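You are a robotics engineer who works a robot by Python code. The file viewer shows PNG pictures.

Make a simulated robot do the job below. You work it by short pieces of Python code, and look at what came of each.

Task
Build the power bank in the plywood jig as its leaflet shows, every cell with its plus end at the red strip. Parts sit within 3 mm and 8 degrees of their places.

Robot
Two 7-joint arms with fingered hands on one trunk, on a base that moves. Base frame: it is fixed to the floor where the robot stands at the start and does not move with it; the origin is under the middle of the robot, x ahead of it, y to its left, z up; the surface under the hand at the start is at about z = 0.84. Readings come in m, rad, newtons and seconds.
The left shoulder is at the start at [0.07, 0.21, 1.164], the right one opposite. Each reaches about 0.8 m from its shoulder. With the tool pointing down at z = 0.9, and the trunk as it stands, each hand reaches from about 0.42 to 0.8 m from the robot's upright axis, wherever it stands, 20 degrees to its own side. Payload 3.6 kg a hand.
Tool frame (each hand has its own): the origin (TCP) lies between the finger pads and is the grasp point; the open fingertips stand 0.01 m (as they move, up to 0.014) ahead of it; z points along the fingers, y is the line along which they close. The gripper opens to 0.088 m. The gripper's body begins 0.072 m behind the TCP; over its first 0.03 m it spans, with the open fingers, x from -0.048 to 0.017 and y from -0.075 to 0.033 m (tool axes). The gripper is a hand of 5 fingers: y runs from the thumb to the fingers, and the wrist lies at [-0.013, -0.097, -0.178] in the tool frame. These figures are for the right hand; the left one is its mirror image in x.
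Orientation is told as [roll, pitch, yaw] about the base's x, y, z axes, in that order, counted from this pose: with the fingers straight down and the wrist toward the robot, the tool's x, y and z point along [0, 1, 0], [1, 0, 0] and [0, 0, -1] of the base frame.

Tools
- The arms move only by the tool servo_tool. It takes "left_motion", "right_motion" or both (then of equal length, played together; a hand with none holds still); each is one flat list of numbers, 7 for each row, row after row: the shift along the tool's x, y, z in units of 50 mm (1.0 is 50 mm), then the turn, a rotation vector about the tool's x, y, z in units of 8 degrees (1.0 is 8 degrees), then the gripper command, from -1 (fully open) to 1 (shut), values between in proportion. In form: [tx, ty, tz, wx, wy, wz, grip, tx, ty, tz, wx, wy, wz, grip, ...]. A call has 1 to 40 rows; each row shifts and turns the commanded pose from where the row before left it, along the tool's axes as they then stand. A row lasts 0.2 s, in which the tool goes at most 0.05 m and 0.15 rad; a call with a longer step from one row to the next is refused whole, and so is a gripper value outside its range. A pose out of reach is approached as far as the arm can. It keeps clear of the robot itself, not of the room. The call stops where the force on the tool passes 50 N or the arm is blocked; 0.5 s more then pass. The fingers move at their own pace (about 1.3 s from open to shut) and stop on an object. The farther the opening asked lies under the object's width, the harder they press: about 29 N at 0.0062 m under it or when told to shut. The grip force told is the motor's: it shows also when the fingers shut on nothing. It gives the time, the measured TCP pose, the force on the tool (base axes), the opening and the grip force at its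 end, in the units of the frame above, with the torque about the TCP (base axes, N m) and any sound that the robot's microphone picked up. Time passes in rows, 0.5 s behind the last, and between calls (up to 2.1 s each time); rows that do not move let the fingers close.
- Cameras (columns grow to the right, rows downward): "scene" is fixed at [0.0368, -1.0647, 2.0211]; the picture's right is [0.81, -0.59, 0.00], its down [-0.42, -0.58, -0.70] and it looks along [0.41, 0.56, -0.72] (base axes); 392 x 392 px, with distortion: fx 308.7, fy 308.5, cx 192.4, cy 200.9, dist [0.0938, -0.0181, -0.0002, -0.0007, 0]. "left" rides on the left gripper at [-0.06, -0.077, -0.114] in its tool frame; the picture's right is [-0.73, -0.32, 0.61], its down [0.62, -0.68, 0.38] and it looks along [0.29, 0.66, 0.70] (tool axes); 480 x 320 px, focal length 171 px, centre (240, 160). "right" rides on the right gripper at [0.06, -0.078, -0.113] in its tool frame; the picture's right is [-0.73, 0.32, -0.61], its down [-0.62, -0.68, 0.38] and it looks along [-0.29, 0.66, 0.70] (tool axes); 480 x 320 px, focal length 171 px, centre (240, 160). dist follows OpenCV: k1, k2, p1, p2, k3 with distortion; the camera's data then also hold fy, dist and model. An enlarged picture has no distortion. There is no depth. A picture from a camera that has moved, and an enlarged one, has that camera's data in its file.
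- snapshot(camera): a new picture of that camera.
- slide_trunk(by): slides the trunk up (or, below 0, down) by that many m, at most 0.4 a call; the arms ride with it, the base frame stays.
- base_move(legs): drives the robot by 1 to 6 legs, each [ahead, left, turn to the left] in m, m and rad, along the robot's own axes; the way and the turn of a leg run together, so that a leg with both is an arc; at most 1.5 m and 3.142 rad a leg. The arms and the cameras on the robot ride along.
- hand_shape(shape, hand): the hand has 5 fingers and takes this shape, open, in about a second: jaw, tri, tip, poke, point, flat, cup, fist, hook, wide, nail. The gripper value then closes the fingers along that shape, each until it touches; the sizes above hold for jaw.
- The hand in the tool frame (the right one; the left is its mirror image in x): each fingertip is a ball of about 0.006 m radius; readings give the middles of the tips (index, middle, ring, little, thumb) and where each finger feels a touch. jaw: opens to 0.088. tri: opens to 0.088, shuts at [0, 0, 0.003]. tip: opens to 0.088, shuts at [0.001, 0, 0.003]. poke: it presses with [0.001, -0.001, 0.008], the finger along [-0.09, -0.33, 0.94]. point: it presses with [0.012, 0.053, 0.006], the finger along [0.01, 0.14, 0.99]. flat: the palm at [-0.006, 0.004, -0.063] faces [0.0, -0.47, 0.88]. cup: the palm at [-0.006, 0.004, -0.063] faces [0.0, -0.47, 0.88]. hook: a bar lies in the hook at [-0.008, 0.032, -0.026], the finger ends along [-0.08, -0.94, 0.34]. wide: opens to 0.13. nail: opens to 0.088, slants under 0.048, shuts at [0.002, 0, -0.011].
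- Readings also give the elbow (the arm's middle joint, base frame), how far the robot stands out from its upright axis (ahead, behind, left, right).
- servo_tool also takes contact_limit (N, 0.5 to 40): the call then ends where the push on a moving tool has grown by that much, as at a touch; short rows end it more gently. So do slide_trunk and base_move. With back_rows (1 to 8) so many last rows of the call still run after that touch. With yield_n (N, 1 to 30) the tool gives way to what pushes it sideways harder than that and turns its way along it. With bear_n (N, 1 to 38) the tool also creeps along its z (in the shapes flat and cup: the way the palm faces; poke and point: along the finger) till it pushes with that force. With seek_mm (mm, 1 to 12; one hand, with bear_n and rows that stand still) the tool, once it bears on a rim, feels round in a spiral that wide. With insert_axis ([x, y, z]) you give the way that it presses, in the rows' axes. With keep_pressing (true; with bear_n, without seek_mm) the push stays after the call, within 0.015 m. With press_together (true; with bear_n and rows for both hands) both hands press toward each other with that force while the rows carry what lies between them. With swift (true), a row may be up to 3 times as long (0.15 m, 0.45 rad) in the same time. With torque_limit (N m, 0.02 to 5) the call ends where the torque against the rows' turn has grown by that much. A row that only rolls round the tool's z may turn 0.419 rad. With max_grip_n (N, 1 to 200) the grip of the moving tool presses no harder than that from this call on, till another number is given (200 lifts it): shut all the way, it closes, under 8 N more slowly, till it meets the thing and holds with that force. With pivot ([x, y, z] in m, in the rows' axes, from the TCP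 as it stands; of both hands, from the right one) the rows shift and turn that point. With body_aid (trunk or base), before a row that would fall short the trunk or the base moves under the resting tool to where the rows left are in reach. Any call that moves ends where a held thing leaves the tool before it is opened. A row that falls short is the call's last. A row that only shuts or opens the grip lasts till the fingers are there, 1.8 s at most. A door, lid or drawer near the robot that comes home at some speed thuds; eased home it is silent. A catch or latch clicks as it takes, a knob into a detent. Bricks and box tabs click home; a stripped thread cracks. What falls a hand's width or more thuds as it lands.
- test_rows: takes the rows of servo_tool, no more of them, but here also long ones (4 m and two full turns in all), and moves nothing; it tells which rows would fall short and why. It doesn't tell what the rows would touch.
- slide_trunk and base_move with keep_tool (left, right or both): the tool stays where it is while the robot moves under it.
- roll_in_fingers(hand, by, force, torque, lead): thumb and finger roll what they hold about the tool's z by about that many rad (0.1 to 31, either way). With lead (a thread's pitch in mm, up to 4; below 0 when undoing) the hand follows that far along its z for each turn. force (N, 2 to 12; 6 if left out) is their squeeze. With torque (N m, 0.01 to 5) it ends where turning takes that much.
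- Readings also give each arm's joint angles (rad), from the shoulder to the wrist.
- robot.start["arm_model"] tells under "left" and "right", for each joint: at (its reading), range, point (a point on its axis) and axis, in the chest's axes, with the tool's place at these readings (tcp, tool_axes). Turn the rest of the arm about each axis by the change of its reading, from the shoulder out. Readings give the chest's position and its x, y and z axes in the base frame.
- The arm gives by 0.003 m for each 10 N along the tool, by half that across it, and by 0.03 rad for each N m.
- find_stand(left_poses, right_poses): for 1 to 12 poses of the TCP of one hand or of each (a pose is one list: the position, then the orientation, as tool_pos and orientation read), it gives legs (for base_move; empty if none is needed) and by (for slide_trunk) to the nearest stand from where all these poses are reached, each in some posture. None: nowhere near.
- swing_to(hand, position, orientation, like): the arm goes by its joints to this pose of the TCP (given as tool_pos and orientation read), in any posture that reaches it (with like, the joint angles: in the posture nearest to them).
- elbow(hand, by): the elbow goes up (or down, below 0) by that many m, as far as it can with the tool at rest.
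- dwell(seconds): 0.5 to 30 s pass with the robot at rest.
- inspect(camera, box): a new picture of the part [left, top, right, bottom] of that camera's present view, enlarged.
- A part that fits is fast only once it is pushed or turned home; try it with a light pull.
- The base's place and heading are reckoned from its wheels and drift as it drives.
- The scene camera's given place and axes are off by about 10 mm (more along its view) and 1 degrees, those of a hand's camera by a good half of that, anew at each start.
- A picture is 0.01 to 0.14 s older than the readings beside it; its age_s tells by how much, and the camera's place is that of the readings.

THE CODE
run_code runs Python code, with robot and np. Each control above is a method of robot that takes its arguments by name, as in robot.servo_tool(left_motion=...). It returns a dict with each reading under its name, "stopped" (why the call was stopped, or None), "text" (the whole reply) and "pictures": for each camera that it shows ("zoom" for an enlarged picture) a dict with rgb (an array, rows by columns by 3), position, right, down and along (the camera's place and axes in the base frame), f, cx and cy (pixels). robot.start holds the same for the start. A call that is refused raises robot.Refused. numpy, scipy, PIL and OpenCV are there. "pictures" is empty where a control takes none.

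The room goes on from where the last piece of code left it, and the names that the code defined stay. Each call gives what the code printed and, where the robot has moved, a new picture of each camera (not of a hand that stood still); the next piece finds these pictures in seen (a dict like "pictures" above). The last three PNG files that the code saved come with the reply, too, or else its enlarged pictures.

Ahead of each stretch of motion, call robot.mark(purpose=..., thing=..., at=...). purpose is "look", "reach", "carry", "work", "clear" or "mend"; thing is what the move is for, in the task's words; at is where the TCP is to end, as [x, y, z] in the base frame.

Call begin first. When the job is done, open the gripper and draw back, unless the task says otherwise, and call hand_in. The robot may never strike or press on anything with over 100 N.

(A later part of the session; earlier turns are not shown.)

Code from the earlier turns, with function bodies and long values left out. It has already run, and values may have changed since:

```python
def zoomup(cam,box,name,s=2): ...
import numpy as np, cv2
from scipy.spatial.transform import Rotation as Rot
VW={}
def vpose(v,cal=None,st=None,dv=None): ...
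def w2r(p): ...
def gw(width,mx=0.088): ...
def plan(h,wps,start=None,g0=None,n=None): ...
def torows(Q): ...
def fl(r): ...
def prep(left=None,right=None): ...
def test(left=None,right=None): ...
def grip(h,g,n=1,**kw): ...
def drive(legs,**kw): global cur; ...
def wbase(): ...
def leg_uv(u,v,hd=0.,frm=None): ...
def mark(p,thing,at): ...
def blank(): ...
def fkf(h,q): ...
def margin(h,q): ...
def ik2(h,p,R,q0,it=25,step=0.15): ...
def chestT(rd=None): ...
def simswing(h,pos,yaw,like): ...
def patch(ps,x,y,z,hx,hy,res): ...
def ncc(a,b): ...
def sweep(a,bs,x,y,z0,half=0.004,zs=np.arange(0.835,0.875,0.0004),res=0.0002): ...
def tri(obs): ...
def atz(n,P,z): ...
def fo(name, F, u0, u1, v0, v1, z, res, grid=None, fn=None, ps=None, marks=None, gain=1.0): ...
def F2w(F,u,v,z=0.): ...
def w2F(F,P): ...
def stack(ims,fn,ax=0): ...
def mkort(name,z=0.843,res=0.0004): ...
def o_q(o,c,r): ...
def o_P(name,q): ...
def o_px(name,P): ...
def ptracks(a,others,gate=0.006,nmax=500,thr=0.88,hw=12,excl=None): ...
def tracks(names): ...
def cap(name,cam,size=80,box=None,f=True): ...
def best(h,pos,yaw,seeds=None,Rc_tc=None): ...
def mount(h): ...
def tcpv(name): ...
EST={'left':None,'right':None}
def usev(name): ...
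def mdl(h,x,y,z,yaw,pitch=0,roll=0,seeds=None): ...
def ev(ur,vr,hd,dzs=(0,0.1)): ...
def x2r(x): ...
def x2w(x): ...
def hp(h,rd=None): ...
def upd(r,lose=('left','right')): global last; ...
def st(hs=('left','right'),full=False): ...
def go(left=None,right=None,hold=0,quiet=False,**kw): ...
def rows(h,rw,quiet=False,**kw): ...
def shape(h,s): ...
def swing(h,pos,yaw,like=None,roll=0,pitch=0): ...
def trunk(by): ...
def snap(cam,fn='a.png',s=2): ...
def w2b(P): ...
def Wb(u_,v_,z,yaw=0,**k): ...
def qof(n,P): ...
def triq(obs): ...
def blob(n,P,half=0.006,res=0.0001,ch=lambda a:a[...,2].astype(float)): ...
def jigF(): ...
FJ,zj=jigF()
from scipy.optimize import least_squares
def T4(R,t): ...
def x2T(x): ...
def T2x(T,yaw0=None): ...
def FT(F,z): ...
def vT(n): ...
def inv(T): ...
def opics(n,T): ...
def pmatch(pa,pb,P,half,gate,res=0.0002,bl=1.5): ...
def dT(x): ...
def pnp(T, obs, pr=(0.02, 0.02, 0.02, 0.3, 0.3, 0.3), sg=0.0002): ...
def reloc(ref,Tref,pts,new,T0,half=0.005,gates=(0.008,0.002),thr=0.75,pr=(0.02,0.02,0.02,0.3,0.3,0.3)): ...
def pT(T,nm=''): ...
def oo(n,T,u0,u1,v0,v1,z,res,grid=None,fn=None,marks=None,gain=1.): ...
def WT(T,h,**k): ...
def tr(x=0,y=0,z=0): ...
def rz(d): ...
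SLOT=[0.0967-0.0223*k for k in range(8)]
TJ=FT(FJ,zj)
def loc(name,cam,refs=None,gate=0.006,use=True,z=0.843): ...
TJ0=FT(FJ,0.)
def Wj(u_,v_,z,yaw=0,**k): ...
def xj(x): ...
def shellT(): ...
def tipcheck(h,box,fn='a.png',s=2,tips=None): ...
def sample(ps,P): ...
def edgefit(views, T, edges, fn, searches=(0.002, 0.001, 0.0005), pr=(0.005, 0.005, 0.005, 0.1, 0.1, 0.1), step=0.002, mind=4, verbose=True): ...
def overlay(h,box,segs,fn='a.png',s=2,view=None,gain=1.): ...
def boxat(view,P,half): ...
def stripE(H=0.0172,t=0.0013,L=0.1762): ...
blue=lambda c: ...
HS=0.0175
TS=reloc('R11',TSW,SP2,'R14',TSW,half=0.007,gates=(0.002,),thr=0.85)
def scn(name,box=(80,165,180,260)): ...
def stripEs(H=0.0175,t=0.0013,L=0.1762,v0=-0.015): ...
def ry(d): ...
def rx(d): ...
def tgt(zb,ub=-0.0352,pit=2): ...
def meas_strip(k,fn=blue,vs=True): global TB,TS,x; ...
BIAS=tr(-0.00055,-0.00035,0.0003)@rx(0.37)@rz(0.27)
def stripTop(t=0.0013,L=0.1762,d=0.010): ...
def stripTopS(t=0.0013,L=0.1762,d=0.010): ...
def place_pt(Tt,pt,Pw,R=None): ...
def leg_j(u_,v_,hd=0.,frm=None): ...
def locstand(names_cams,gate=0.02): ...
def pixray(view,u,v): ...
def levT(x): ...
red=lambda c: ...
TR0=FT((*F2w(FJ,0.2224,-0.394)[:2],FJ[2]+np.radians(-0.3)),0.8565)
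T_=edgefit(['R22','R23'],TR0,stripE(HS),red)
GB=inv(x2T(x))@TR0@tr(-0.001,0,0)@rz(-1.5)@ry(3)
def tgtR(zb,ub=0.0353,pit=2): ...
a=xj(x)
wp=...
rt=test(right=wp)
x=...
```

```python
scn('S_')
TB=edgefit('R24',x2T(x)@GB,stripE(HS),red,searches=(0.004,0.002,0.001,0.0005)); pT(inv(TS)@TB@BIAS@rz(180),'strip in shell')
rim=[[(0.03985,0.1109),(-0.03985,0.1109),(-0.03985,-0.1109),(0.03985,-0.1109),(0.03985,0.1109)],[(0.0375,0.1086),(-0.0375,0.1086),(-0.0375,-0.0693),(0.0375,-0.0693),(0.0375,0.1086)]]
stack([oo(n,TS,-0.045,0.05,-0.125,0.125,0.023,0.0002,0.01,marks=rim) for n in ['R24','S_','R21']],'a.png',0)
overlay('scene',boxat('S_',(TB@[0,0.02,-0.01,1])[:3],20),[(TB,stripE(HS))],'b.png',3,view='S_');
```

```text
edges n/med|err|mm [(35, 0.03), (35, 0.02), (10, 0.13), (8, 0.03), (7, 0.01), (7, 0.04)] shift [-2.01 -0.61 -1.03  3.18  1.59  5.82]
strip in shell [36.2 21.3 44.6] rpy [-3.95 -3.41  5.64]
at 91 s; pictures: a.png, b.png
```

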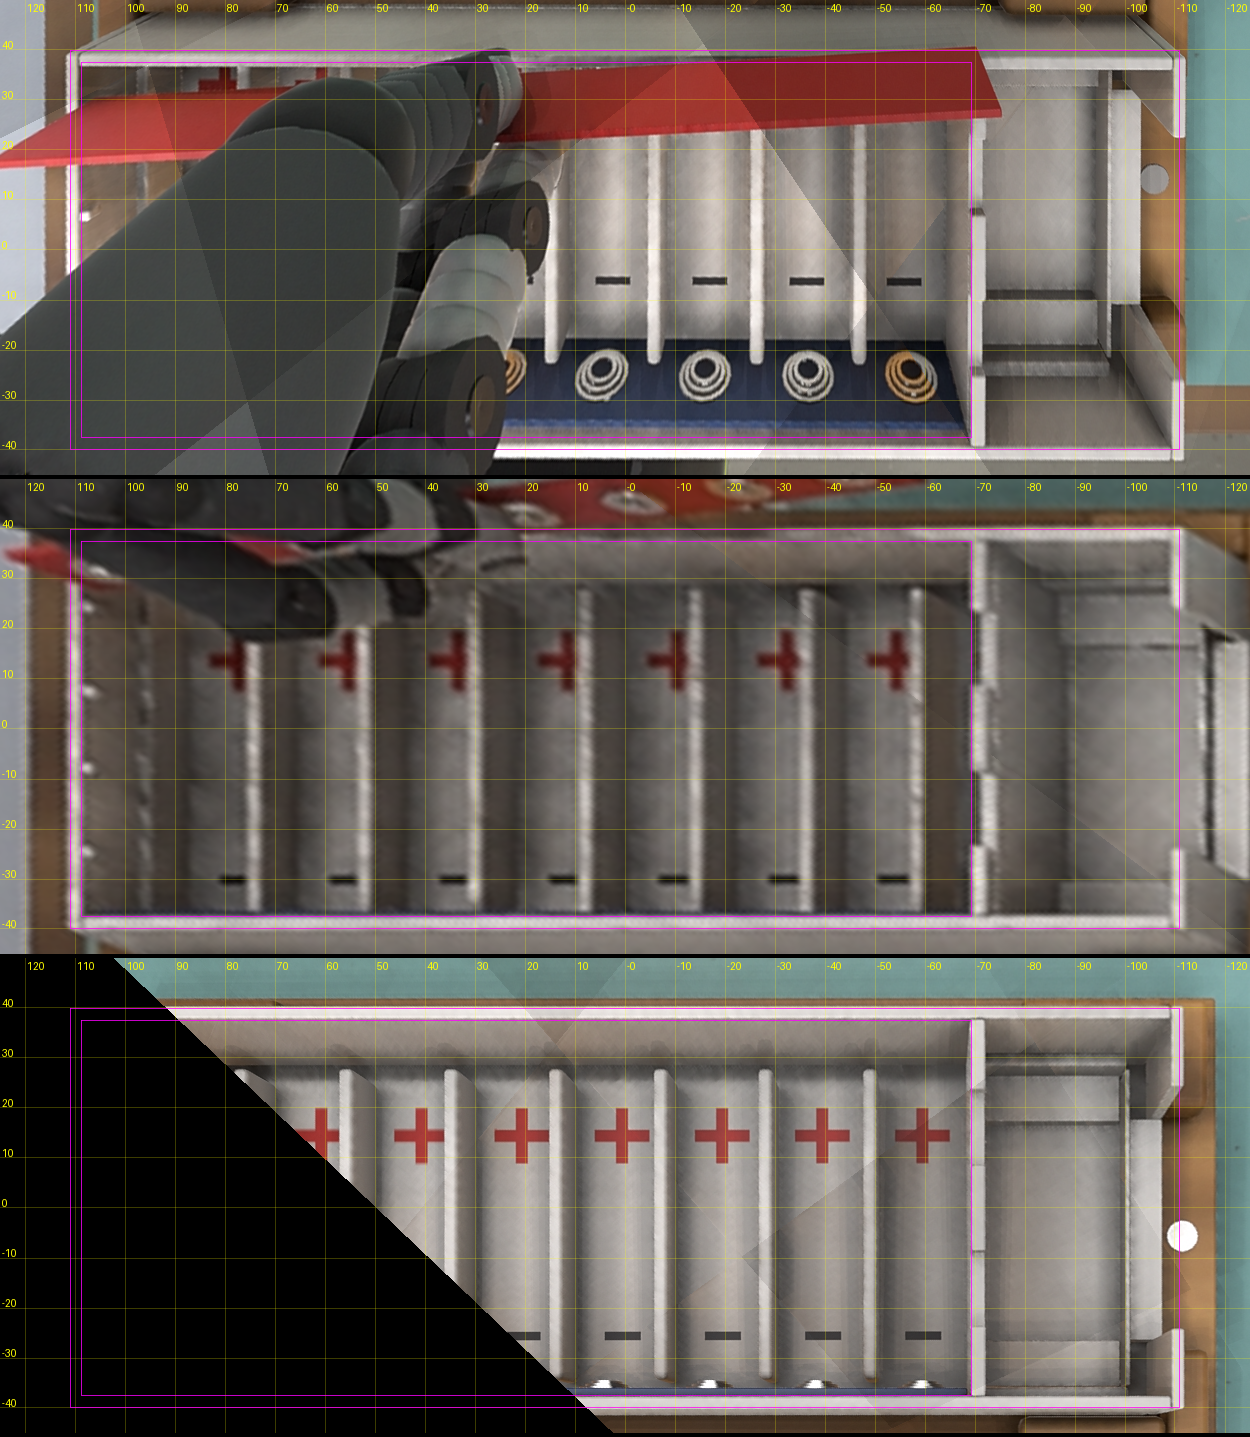

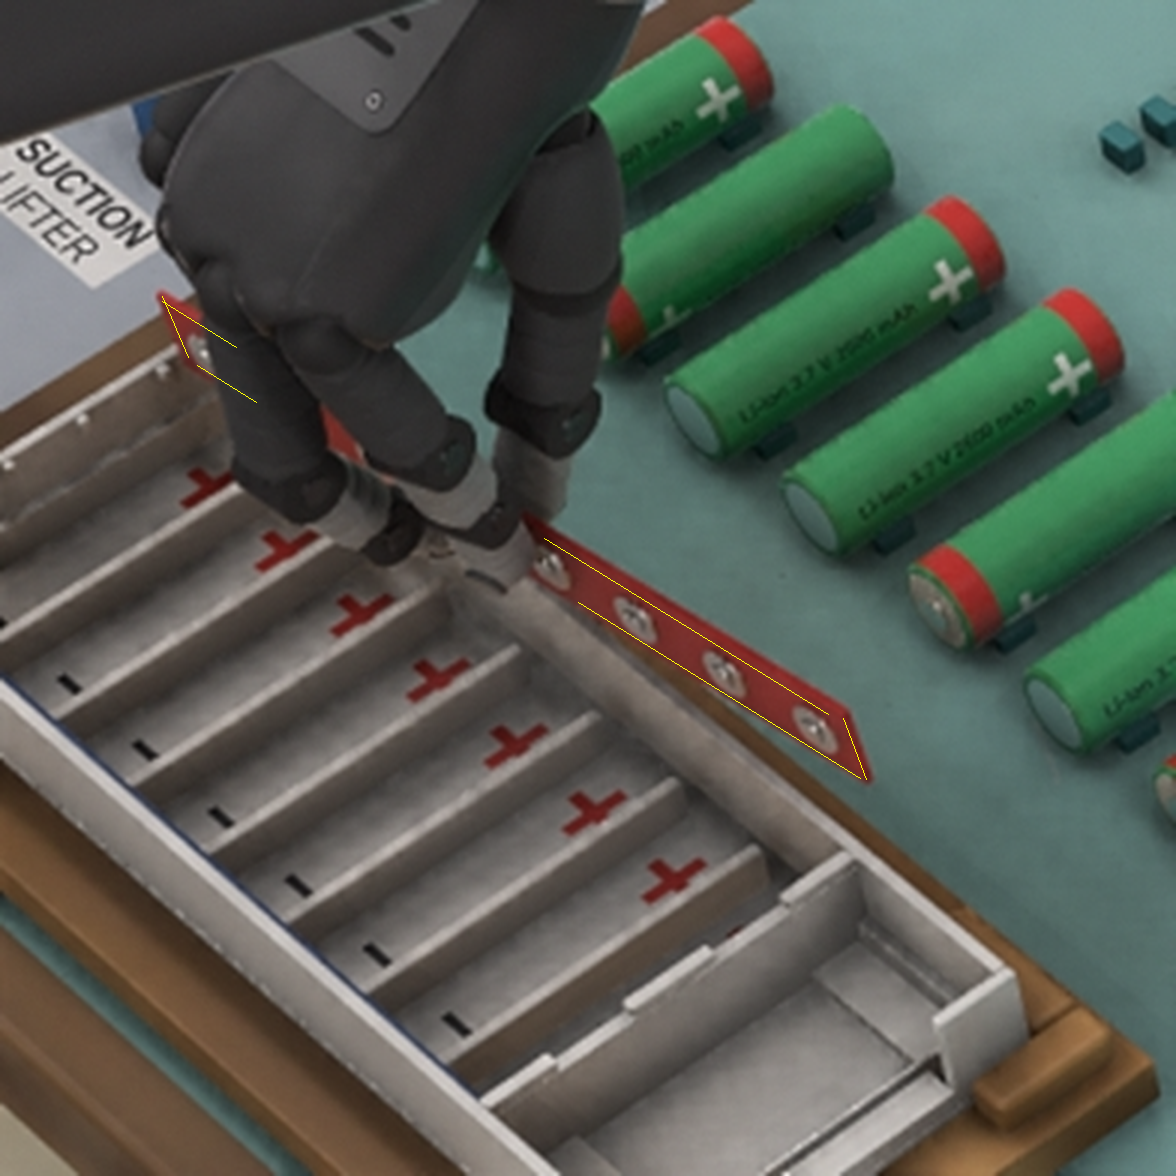

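```python
def band(A,B,hw,z,dark=False):
    A=np.array(A,float); B=np.array(B,float); d=(B-A)/np.linalg.norm(B-A); n=np.array([-d[1],d[0]]); out=[]
    for s in(1,-1):
        I=A+s*n*(3*hw if dark else 0); out.append((np.r_[A+s*hw*n,z],np.r_[B+s*hw*n,z],np.r_[I,z]))
    return out
def shellE(minus=range(8),plus=()):
    E=[]
    for s in(1,-1):
        E+=band((s*0.03868,0.107),(s*0.03868,-0.107),0.0011,0.023)
        E+=band((s*0.0255,-0.0705),(s*0.036,-0.0705),0.0012,0.023)+band((s*0.026,-0.1099),(s*0.037,-0.1099),0.0011,0.023)
    E+=band((0.036,0.1098),(-0.036,0.1098),0.0011,0.023)+band((0.007,-0.0705),(-0.007,-0.0705),0.0012,0.023)
    for k in minus: E+=band((-0.0223,SLOT[k]-0.003),(-0.0223,SLOT[k]+0.003),0.0009,0.002,True)+band((-0.0226,SLOT[k]),(-0.022,SLOT[k]),0.004,0.002,True)
    for k in plus: E+=band((0.0222,SLOT[k]+0.002),(0.0222,SLOT[k]+0.005),0.0013,0.002,True)+band((0.0245,SLOT[k]),(0.0275,SLOT[k]),0.0013,0.002,True)
    return E
bright=lambda c:np.log(c[...,1]+20)*100
def fixview(name,Tobs,Ttrue):
    v=VW[name]; R,C=vpose(v); M=Ttrue@inv(Tobs); R2=M[:3,:3]@R; C2=M[:3,:3]@C+M[:3,3]
    def f(dv):
        r_,c_=vpose(v,dv=dv); return np.r_[c_-C2,Rot.from_matrix(r_@R2.T).as_rotvec()]
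    v['dv']=least_squares(f,v['dv']).x
for n,E in [('R11',shellE(plus=range(7))),('R21',shellE(plus=range(2,8),minus=range(4,8))),('R24',shellE(minus=range(4,8))),('S_',shellE(minus=range(7)))]:
    T_=edgefit(n,TS,E,bright,searches=(0.002,0.001,0.0005),step=0.004,verbose=False); pT(inv(TS)@T_,n)
    if n=='R24': fixview(n,T_,TS)
x=tcpv('R24'); print(xj(x),VW['R24']['dv']*1e3)
def stripEsR(H=0.0175,t=0.0013,L=0.1762):
    a=L/2; I=(t/2,0,-H/2)
    return [((-t/2,0.015,0),(-t/2,a-0.002,0),I),((t/2,0.02,-H),(t/2,a-0.002,-H),I),((-t/2,a,-0.001),(-t/2,a,-H+0.001),I),((t/2,-a,-0.001),(t/2,-a,-H+0.003),I),((-t/2,-a+0.001,0),(-t/2,-a+0.007,0),I)]
TB=edgefit('R24',x2T(x)@GB,stripE(HS),red,searches=(0.006,0.004,0.002,0.001,0.0005)); pT(inv(TS)@TB@BIAS@rz(180),'single')
TB2=edgefit(['R24','S_'],TB,{'R24':stripE(HS),'S_':stripEsR()},red,searches=(0.003,0.002,0.001,0.0007),mind=2); pT(inv(TS)@TB2@rz(180),'joint')
stack([oo(n,TS,-0.045,0.05,-0.125,0.125,0.023,0.0002,0.01,marks=rim) for n in ['R24']],'a.png',0)
overlay('scene',boxat('S_',(TB@[0,0.02,-0.01,1])[:3],20),[(TB2,stripE(HS))],'b.png',3,view='S_');
```

```text
R11 [-0.4  0.   1. ] rpy [0.1  0.41 0.09]
R21 [-0.7 -0.   1.9] rpy [-0.    0.41  0.03]
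R24 [-0.7 -0.1  1.1] rpy [-0.07  0.08 -0.14]
S_ [-4.1 -9.7 10.9] rpy [-0.22 -0.12  0.01]
[ 33.27  19.93 891.27  -0.06  -0.91 181.01] [ 2.8249  0.1371 -2.6167 -0.8098 -2.4052 -0.4836]
  edges n/med|err|mm [(35, 0.03), (35, 0.03), (10, 0.13), (8, 0.03), (7, 0.01), (7, 0.03)] shift [-2.02 -0.62 -1.02  3.19  1.58  5.83]
single [36.8 21.5 43.6] rpy [-3.9  -3.49  5.78]
  edges n/med|err|mm [(70, 0.03), (64, 0.08), (17, 0.13), (14, 0.08), (10, 0.03), (7, 0.06)] shift [-0.3  -0.19  0.39  0.29 -0.3   0.19]
joint [36.5 21.3 43.7] rpy [-3.81 -3.19  5.68]
at 91 s; pictures: a.png, b.png
```

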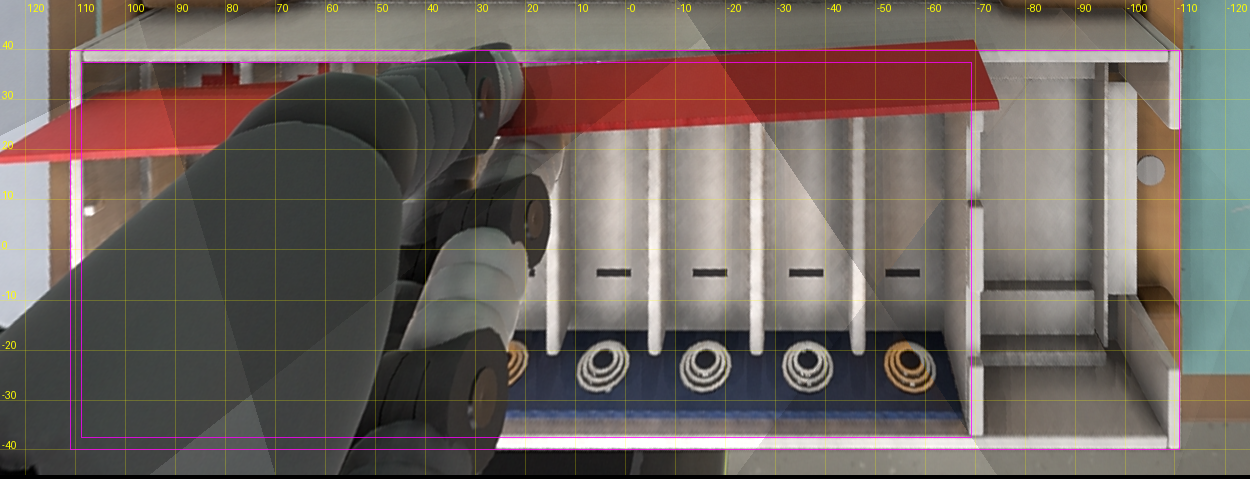

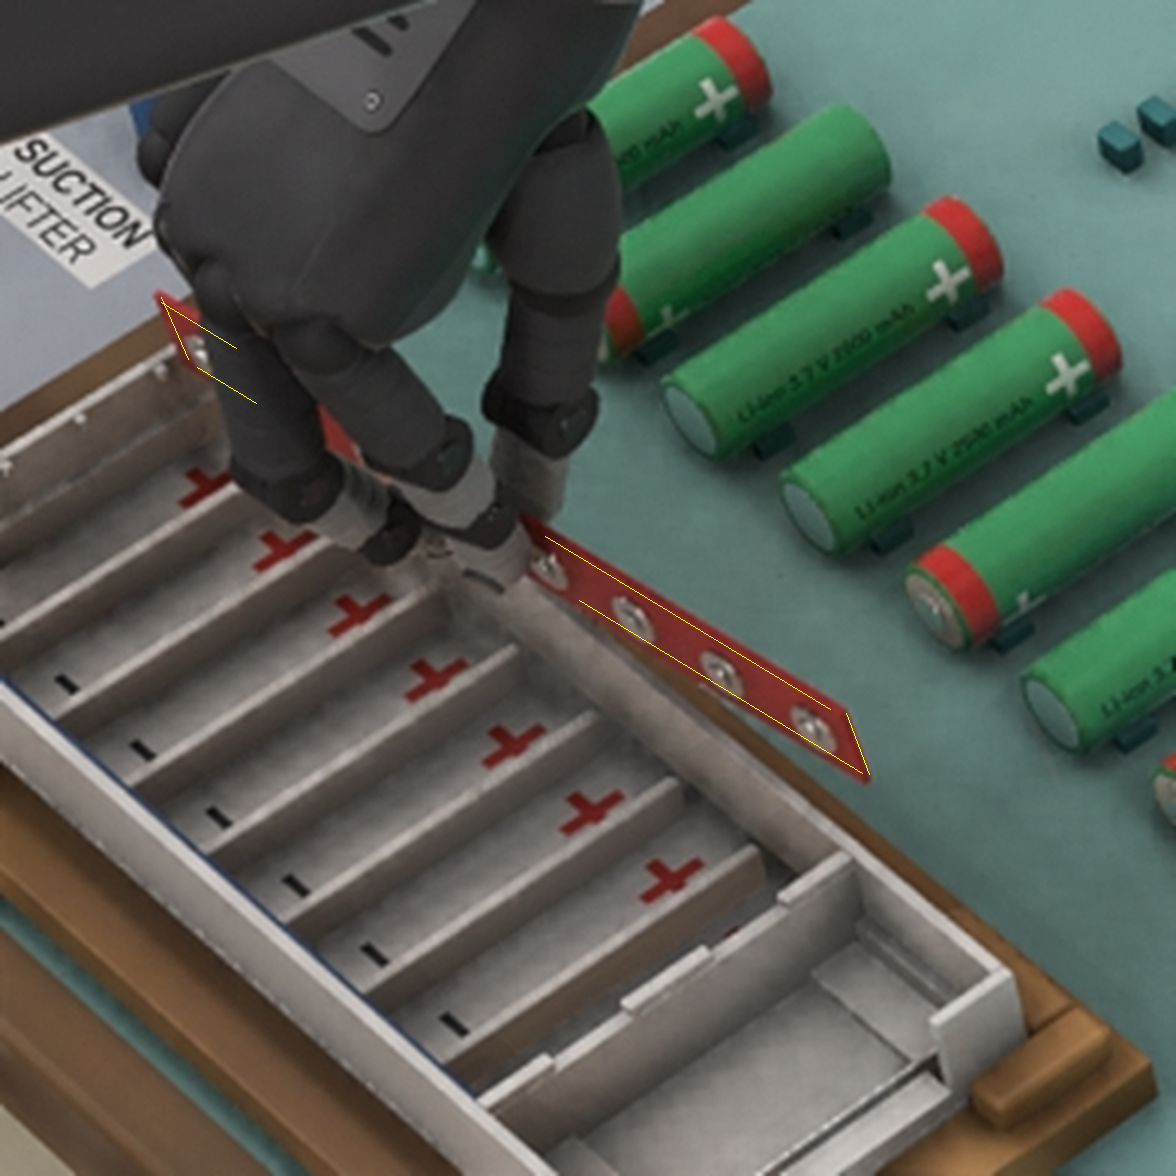

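```python
def scE(E,s): return [tuple(np.array(p)*s for p in e) for e in E]
EE={'R11':shellE(plus=range(7)),'R21':shellE(plus=range(2,8),minus=range(4,8)),'S_':shellE(minus=range(7)),'R19':shellE(minus=(),plus=range(4))}
for s_ in(1.0,1.004,1.008,1.012):
    T_=edgefit(list(EE),TS,{k:scE(v,s_) for k,v in EE.items()},bright,searches=(0.002,0.001,0.0005),step=0.004,verbose=False); pT(inv(TS)@T_,s_)
    print([np.round((inv(T_)@edgefit(n,T_,scE(EE[n],s_),bright,searches=(0.001,0.0005),step=0.004,verbose=False))[:3,3]*1e3,1) for n in EE])
```

```text
1.0 [-0.4  0.   0.9] rpy [-0.03  0.04  0.11]
[array([-0.1, -0. ,  0.1]), array([-0.3, -0.1,  1. ]), array([ -4. , -10.1,  10.6]), array([ 0.1, -0.1, -0.2])]
1.004 [-0.3 -0.1  0.4] rpy [0.01 0.26 0.09]
[array([-0. ,  0. , -0.3]), array([-0.2,  0.3,  0.7]), array([-1.6, -4.5,  4.8]), array([ 0.5, -0.2, -0.3])]
1.008 [-0.3  0.4  0.4] rpy [0.07 0.49 0.09]
[array([ 0.1, -0.6, -1. ]), array([ 0. ,  0.1, -0. ]), array([ 0.1, -1.2,  0.3]), array([ 1. , -1. , -0.8])]
1.012 [-0.2  0.5  0. ] rpy [0.11 0.7  0.13]
[array([ 0.1, -0.9, -1.6]), array([ 0.2,  0.2, -0.5]), array([ 1.6,  1.9, -3.3]), array([ 1.3, -1.4, -1. ])]
at 91 s; pictures: none, as the robot has not moved
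```

```python
SC=1.006
TS=edgefit(list(EE),TS,{k:scE(v,SC) for k,v in EE.items()},bright,searches=(0.002,0.001,0.0005),step=0.004,verbose=False); pT(inv(TJ)@TS,'shell in jig')
TSJ=inv(TJ)@TS
def pin(n,E=None):
    T_=edgefit(n,TS,scE(E or shellE(minus=range(4,8)),SC),bright,searches=(0.002,0.001,0.0005),step=0.004,verbose=False,pr=(0.003,0.003,0.003,0.01,0.01,0.01)); pT(inv(TS)@T_,'  pin '+n); fixview(n,T_,TS); return tcpv(n)
x=pin('R24')
def fitR(n,T0):
    T1=edgefit(n,T0,stripE(HS),red,searches=(0.004,0.002,0.001,0.0005),verbose=False); T2=edgefit([n,'S_'],T1,{n:stripE(HS),'S_':stripEsR()},red,searches=(0.003,0.002,0.001,0.0007),mind=2)
    for nm,T_ in(('single',T1@BIAS),('joint',T2)):
        M=inv(TS)@T_; pT(M@rz(180),nm); print('  foot ends',[np.round((M@[0,a,-HS,1])[:3]*1e3,1) for a in(-0.0883,0.0883)])
    return T1,T2
T1,T2=fitR('R24',TB)
EST['right']=x; GB=inv(x2T(x))@T2; GBc=inv(vT('R24'))@T1
VB=0.0196*SC
def tgtR(zb,ub=0.0353,pit=2): return TS@tr(ub,VB,zb)@rz(180)@ry(pit)@tr(0,0,HS)
wp=[WT(tgtR(0.028,0.035)@inv(GB),'right',v=0.004,w=0.04,b=0.001),WT(tgtR(0.0255,0.0353)@inv(GB),'right',v=0.003)]
rt=test(right=wp)
if 'every row' in rt['text']:
    go(right=wp,hold=1)
    loc('R25','right',use=False); x=pin('R25'); scn('S_'); print(xj(x)); T1,T2=fitR('R25',vT('R25')@GBc); snap('right')
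```

```text
shell in jig [-0.2 -0.1 -0.1] rpy [-0.    0.36 -0.01]
  pin R24 [-0.4  0.5 -1.3] rpy [-0.   -0.36 -0.09]
  edges n/med|err|mm [(70, 0.04), (65, 0.07), (17, 0.33), (14, 0.07), (10, 0.04), (7, 0.63)] shift [ 0.58  0.06 -0.79  0.15  0.34  0.1 ]
single [37.4 21.3 44.6] rpy [-3.91 -3.48  5.78]
  foot ends [array([ 30.1, 107.9,  21.1]), array([ 47.1, -67.4,  33.1])]
joint [36.4 20.7 43.4] rpy [-3.68 -3.84  5.63]
  foot ends [array([ 29.4, 107.5,  20.3]), array([ 46. , -68. ,  31.7])]
rows 6 every row is in reach
right fingertips at the last pose, as now bent (base frame): [[0.339, 0.025, 0.889], [0.335, 0.041, 0.89], [0.344, 0.052, 0.949], [0.344, 0.061, 0.955], [0.349, 0.035, 0.89]]
stopped: None | t 92.7 ['right_touch: [[0.007, -0.0015, 0.0035], [-0.0079, -0.0001, 0.002], -, -, [0.0012, -0.0033, 0.0029]]', "right joints allow a turn about the tool's z of: [1.571, -1.396]"]
  right [0.3244 0.0232 0.8938] [ -3.5   -3.27 186.56] F [0.0, 0.1, -0.6] T [0.01, 0.02, 0.0] w 0.0 gf 6.3 mrg 0.10 
  err mm/deg right [-2.63  0.53  1.81  0.07  0.11  0.27]
R25 tracks (103, 170) dv [ 2.32 -1.68 -0.72 -2.87  0.77  1.58]
  pin R25 [-0.1  0.1 -0.1] rpy [-0.06 -0.05  0.04]
[ 31.42  18.37 892.57  -3.44  -3.26 176.18]
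  edges n/med|err|mm [(70, 0.09), (56, 0.04), (17, 0.02), (8, 0.41), (7, 0.02), (7, 0.03)] shift [ 0.26  0.22 -0.38 -0.28  0.12 -0.2 ]
single [35.4 19.7 45.4] rpy [ 0.95 -1.07 -2.19]
  foot ends [array([ 39.1, 108.2,  29.4]), array([ 32.4, -68.2,  26.4])]
joint [34.6 19.2 44.7] rpy [ 1.62 -1.18 -2.66]
  foot ends [array([ 39. , 107.8,  29.7]), array([ 30.9, -68.5,  24.7])]
at 93 s; pictures: scene, right, a.png
```

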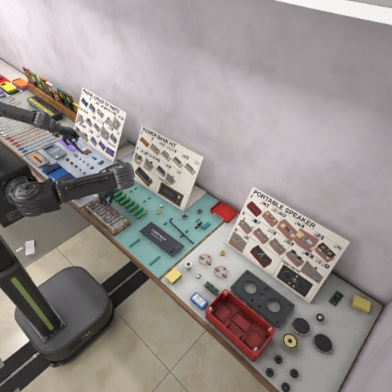

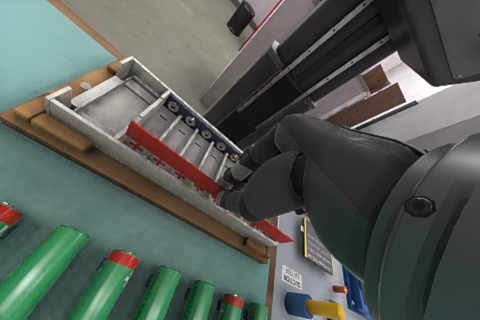

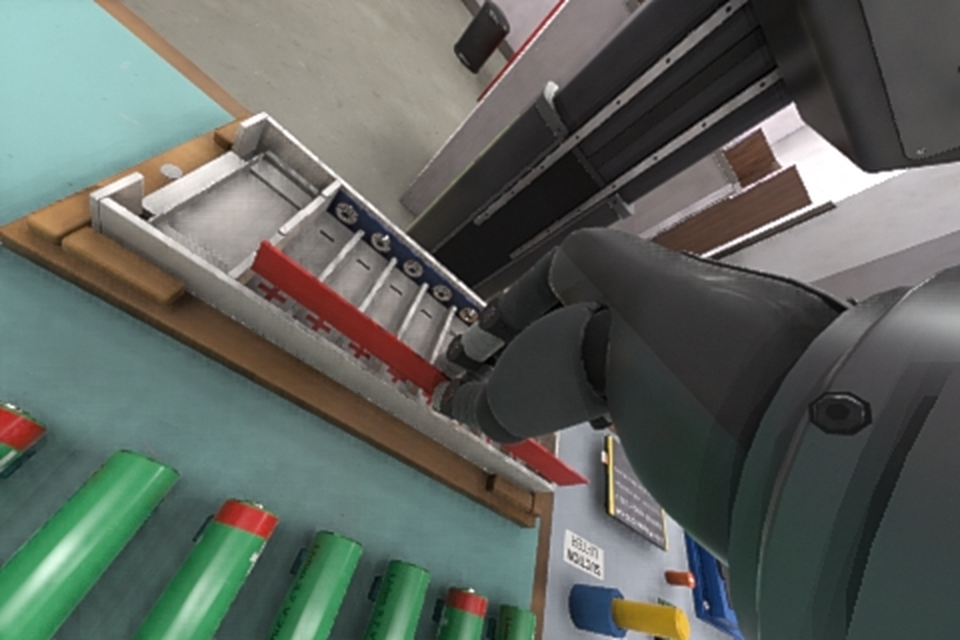

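```python
def avgT(A,B):
    D=inv(A)@B; return A@dT(np.r_[D[:3,3]/2,Rot.from_matrix(D[:3,:3]).as_rotvec()/2])
EST['right']=x; GB=inv(x2T(x))@avgT(T1@BIAS,T2); GBc=inv(vT('R25'))@T1
go(right=[WT(tgtR(0.0255,0.0353)@inv(GB),'right',v=0.002,w=0.02)],hold=1)
loc('R26','right',use=False); x=pin('R26'); scn('S_'); print(xj(x)); T1,T2=fitR('R26',vT('R26')@GBc)
overlay('scene',boxat('S_',(T2@[0,0.02,-0.01,1])[:3],20),[],'b.png',3,view='S_');
```

```text
stopped: None | t 93.8 ['right_touch: [[0.0076, -0.0006, 0.0032], [-0.0069, -0.0006, 0.0031], -, -, [0.0005, -0.0043, 0.003]]', "right joints allow a turn about the tool's z of: [1.571, -1.396]"]
  right [0.3244 0.0234 0.8928] [ -2.35  -2.29 188.91] F [-0.5, 0.1, 0.1] T [0.0, 0.0, 0.0] w 0.0 gf 6.4 mrg 0.09 
  err mm/deg right [-1.76  1.03  2.32 -0.15  0.07 -0.12]
R26 tracks (131, 276) dv [ 0.4  -0.23 -0.71 -1.63  1.83 -0.62]
  pin R26 [ 0. -0.  0.] rpy [-0.01 -0.05  0.  ]
[ 30.38  18.8  890.86  -2.27  -2.39 178.4 ]
  edges n/med|err|mm [(70, 0.03), (42, 0.18), (15, 0.03), (9, 0.67), (7, 0.23), (7, 0.73)] shift [ 3.24  1.39 -4.12 -2.1   2.94 -1.73]
single [36.7 23.3 47.4] rpy [-3.7  -4.03  2.78]
  foot ends [array([ 34.1, 110.3,  24.3]), array([ 41.9, -65.8,  35.7])]
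joint [33.3 21.2 42.9] rpy [-1.05 -7.05  0.89]
  foot ends [array([ 34.3, 109.2,  23.9]), array([ 36.6, -67.4,  27.1])]
at 94 s; pictures: scene, b.png
```

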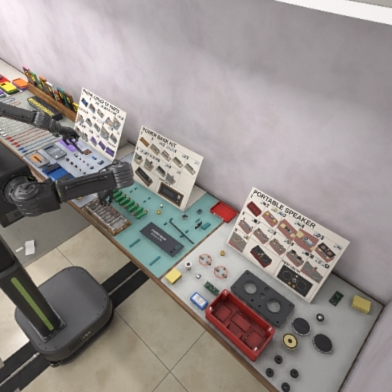

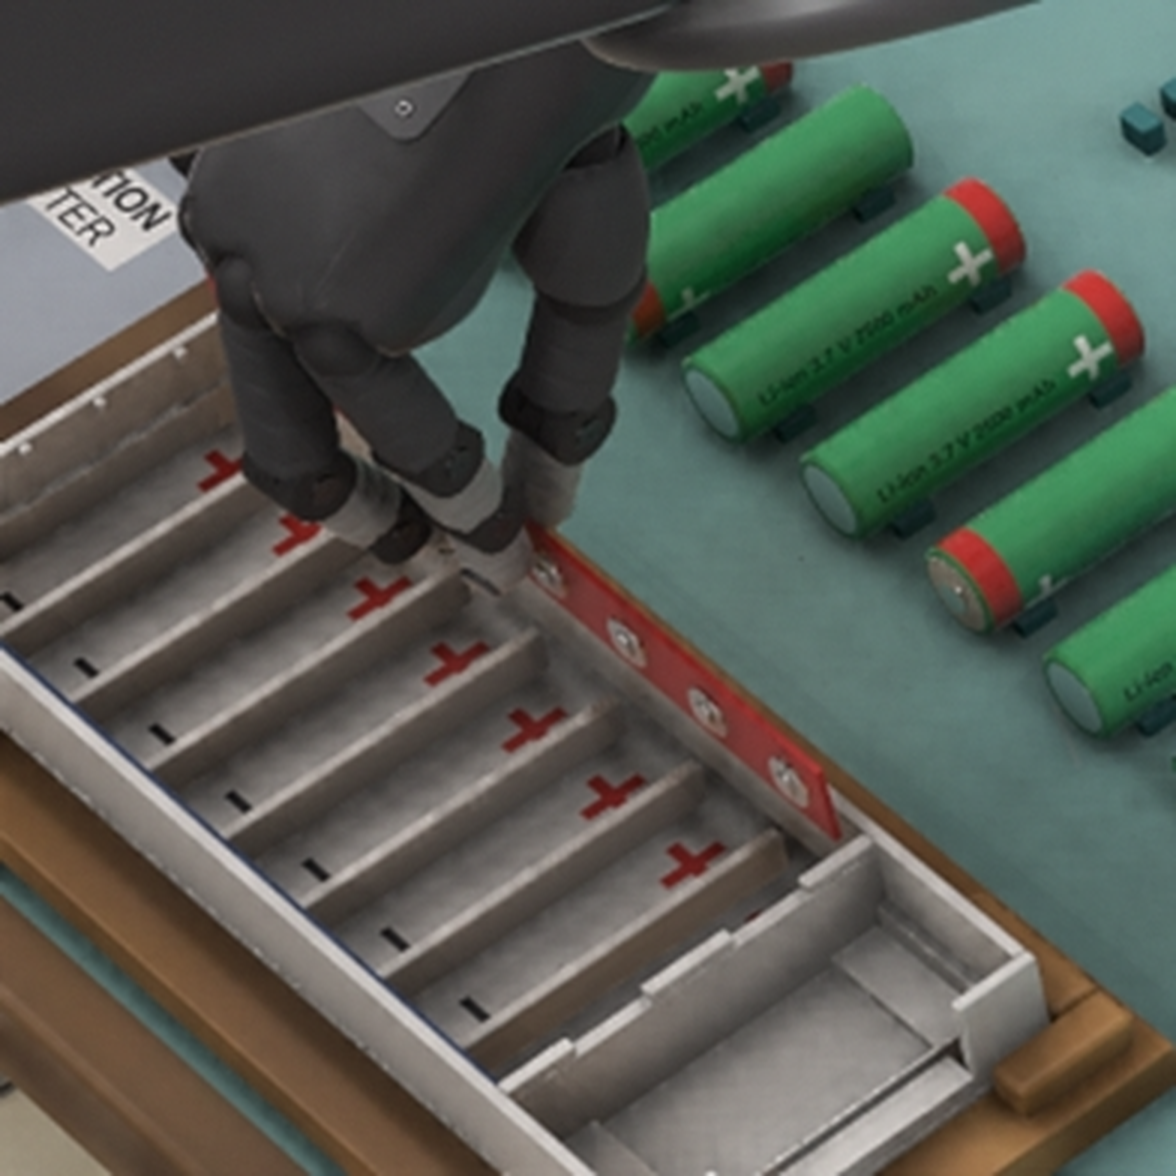

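```python
Tg=x2T(x)@GB; M=inv(TS)@Tg; pT(M@rz(180),'by grip'); print('  foot ends',[np.round((M@[0,a,-HS,1])[:3]*1e3,1) for a in(-0.0883,0.0883)])
def fullE(H=0.0175,t=0.0013,L=0.1765):
    a=L/2; return [((t/2,a,0),(t/2,-a,0)),((-t/2,a,-H),(-t/2,-a,-H)),((-t/2,a,0),(-t/2,a,-H)),((-t/2,-a,0),(-t/2,-a,-H))]
overlay('right',boxat('R26',(Tg@[0,0.075,-0.01,1])[:3],27),[(Tg,fullE())],'a.png',view='R26'); overlay('right',boxat('R26',(Tg@[0,-0.075,-0.01,1])[:3],27),[(Tg,fullE())],'c.png',view='R26')
overlay('scene',boxat('S_',(Tg@[0,0.06,-0.01,1])[:3],9),[(Tg,[e[:2] for e in stripEsR()])],'b.png',2,view='S_');
```

```text
by grip [33.9 20.  43.4] rpy [ 0.07 -1.97 -0.11]
  foot ends [array([ 34.7, 108.3,  26. ]), array([ 34.3, -68.3,  25.8])]
at 94 s; pictures: a.png, c.png, b.png
```

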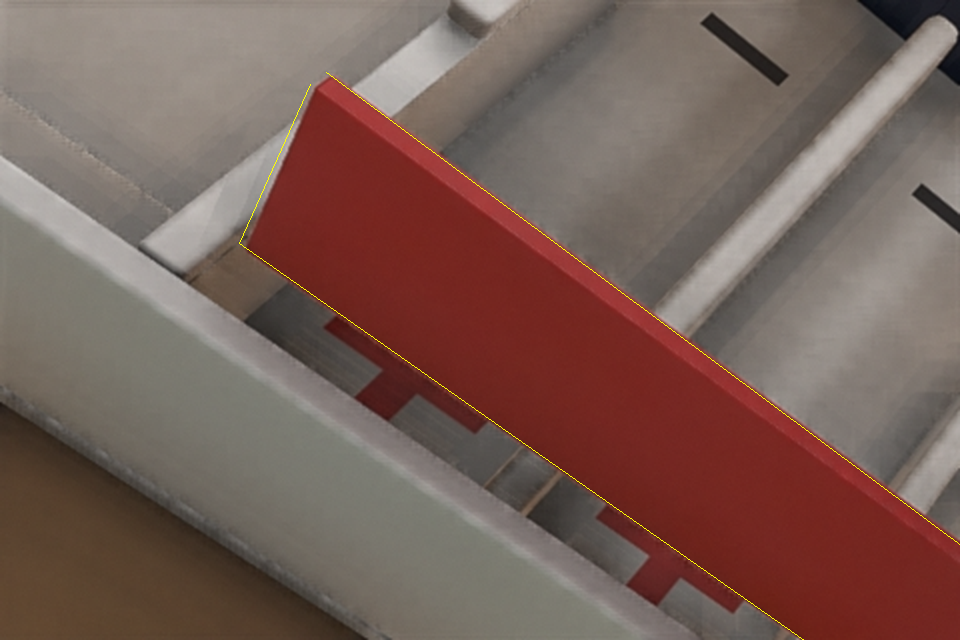

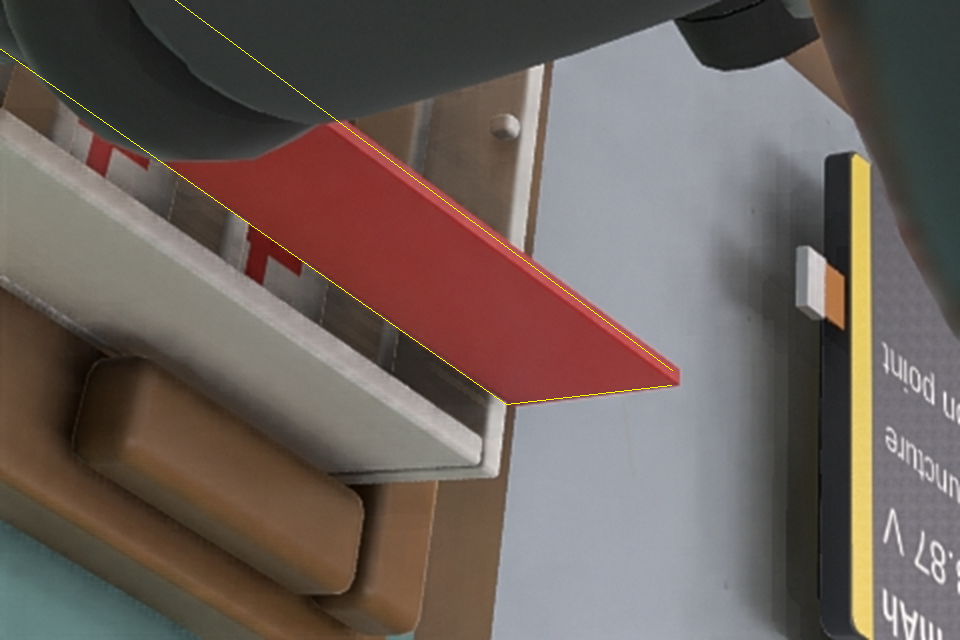

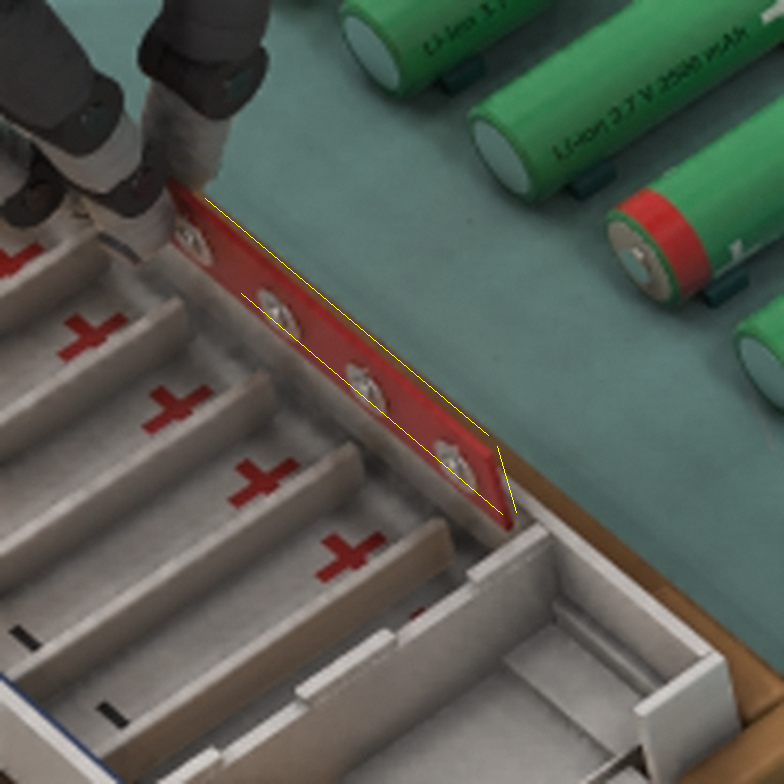

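```python
EST['right']=x; Tfix=TS@tr(-0.0003,0.0004,-0.0005)@inv(TS)@Tg; GB=inv(x2T(x))@Tfix; GBc=inv(vT('R26'))@Tfix
go(right=[WT(tgtR(0.0245,0.0355)@inv(GB),'right',v=0.002,b=0.0005),WT(tgtR(0.019,0.0356)@inv(GB),'right',v=0.002)],contact_limit=3)
def chk(k):
    global x,Tg
    n='R%d'%k; loc(n,'right',use=False); x=pin(n); scn('S_'); Tg=vT(n)@GBc; M=inv(TS)@Tg; pT(M@rz(180),'by grip'); print('  foot ends',[np.round((M@[0,a,-HS,1])[:3]*1e3,1) for a in(-0.0883,0.0883)])
    overlay('right',boxat(n,(Tg@[0,0.075,-0.01,1])[:3],27),[(Tg,fullE())],'a.png',view=n); overlay('right',boxat(n,(Tg@[0,-0.075,-0.01,1])[:3],27),[(Tg,fullE())],'c.png',view=n)
    overlay('scene',boxat('S_',(Tg@[0,0.05,-0.01,1])[:3],10),[(Tg,[e[:2] for e in stripEsR()])],'b.png',2,view='S_')
chk(27)
```

```text
stopped: None | t 95.4 ['right_touch: [[0.0066, -0.0006, 0.003], [-0.0075, -0.0004, 0.0025], -, -, [-0.0003, -0.0039, 0.0031]]', "right joints allow a turn about the tool's z of: [1.571, -1.396]"]
  right [0.3261 0.0234 0.8852] [ -2.35  -2.29 188.91] F [0.2, 0.9, 0.6] T [0.0, 0.03, -0.01] w 0.0 gf 6.1 mrg 0.10 
  err mm/deg right [-0.68  1.37  0.72 -0.15  0.07 -0.12]
R27 tracks (114, 340) dv [ 2.65 -0.5  -2.   -1.67  2.76  0.09]
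  pin R27 [-0.1 -0.   0. ] rpy [-0.02 -0.08 -0.02]
by grip [35.6 19.3 35.9] rpy [ 0.06 -1.89 -0.07]
  foot ends [array([ 36.3, 107.6,  18.5]), array([ 36.1, -69. ,  18.3])]
at 95 s; pictures: scene, right, a.png, c.png, b.png
```

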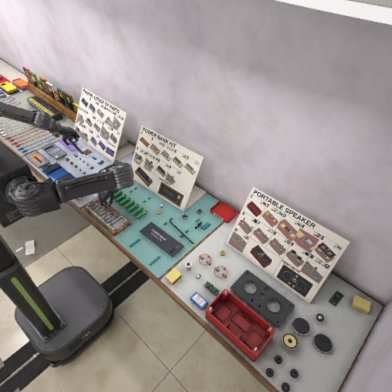

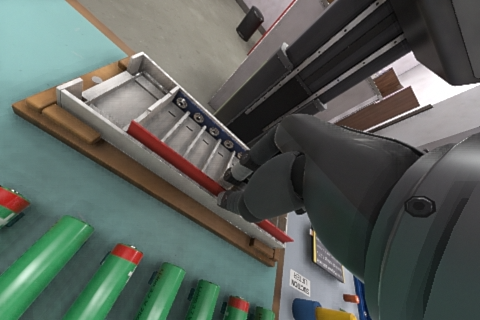

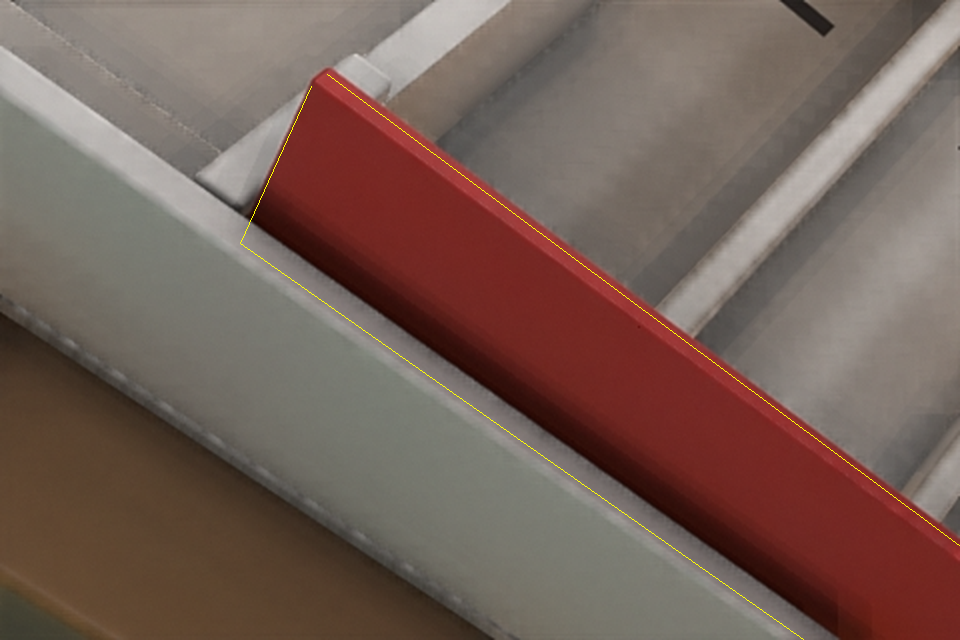

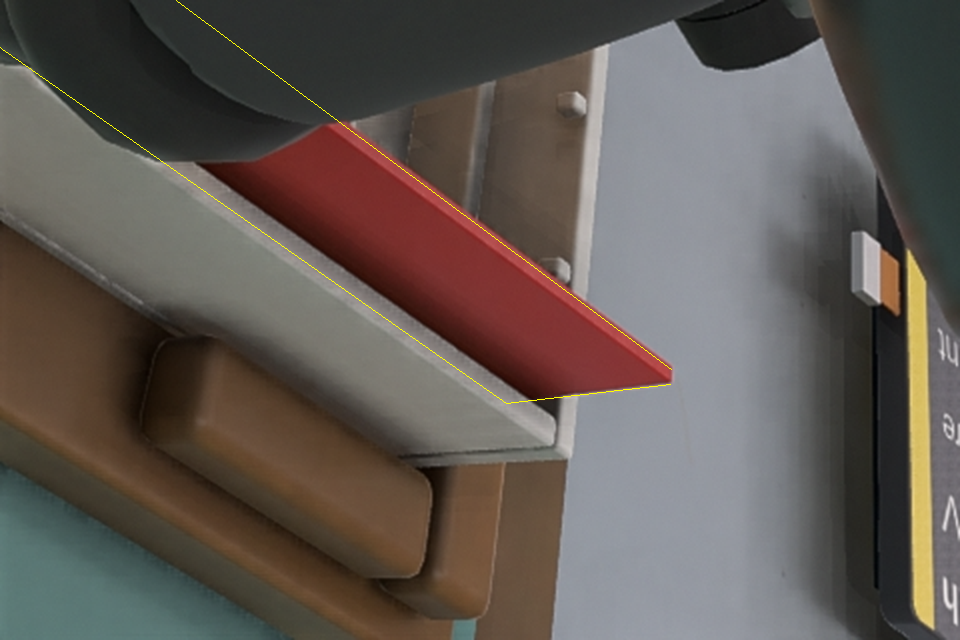

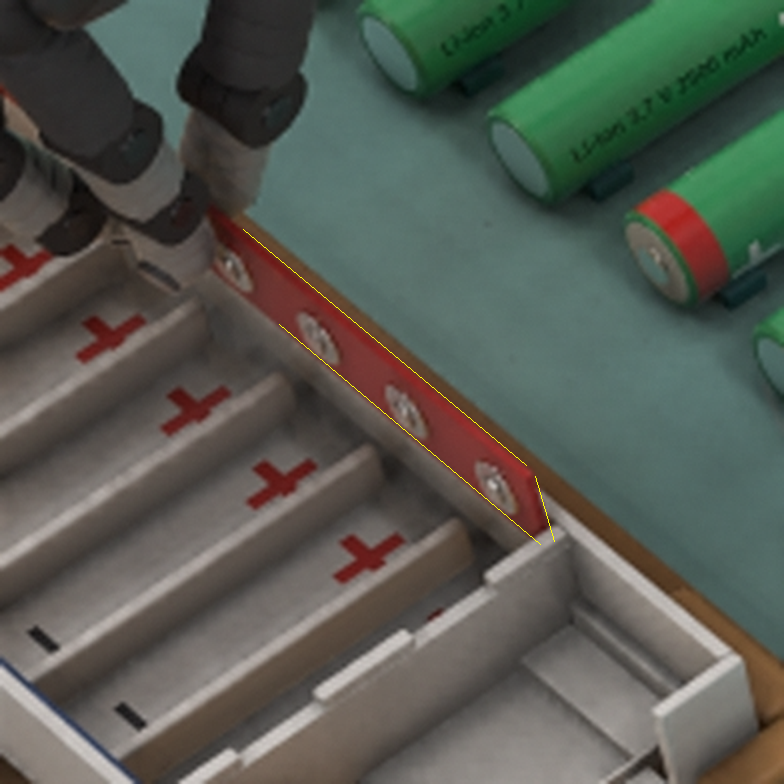

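```python
EST['right']=x; a=xj(x); print(a)
go(right=[Wj(a[0]/1e3+0.0003,a[1]/1e3+0.0004,a[2]/1e3-0.0022,a[5],roll=a[3],pitch=a[4],v=0.0015)],contact_limit=3)
r=rows('right',[[0,0,0,0,0,0,gw(0.010)]])
loc('R28','right',use=False); x=pin('R28'); scn('S_'); print(xj(x))
stack([oo(n,TS,0.015,0.045,-0.08,0.115,0.023,0.00014,0.005,gain=1.2) for n in ['R28','S_']],'a.png',0)
overlay('scene',boxat('S_',(Tg@[0,0.05,-0.01,1])[:3],14),[],'b.png',2,view='S_');
```

```text
[ 32.4   17.71 883.89  -2.26  -2.47 178.45]
stopped: None | t 96.4 ['right_touch: [[0.0067, -0.0007, 0.0035], [-0.0066, -0.0003, 0.0032], -, -, [0.0, -0.0034, 0.0023]]', "right joints allow a turn about the tool's z of: [1.571, -1.396]"]
  right [0.3259 0.023  0.883 ] [ -2.35  -2.29 188.91] F [1.0, 0.5, -0.2] T [0.02, 0.05, 0.01] w 0.0 gf 6.3 mrg 0.10 
  err mm/deg right [-1.84  0.77  1.31 -0.09  0.18 -0.05]
stopped: None | t 98.1 ['right_mean force: [0.15, -0.24, -0.18]', "right joints allow a turn about the tool's z of: [1.571, -1.396]"]
  right [0.3258 0.0238 0.8828] [ -2.35  -2.29 188.91] F [-0.1, -0.5, -0.1] T [-0.02, -0.01, 0.01] w 0.0097 gf 0.0 mrg 0.10 
R28 tracks (111, 456) dv [ 1.28 -1.21 -1.99 -0.83  3.27  0.16]
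  pin R28 [ 0.  0. -0.] rpy [ 0.01  0.03 -0.08]
[ 31.59  18.89 881.95  -2.23  -2.36 178.52]
at 98 s; pictures: scene, right, a.png, b.png
```

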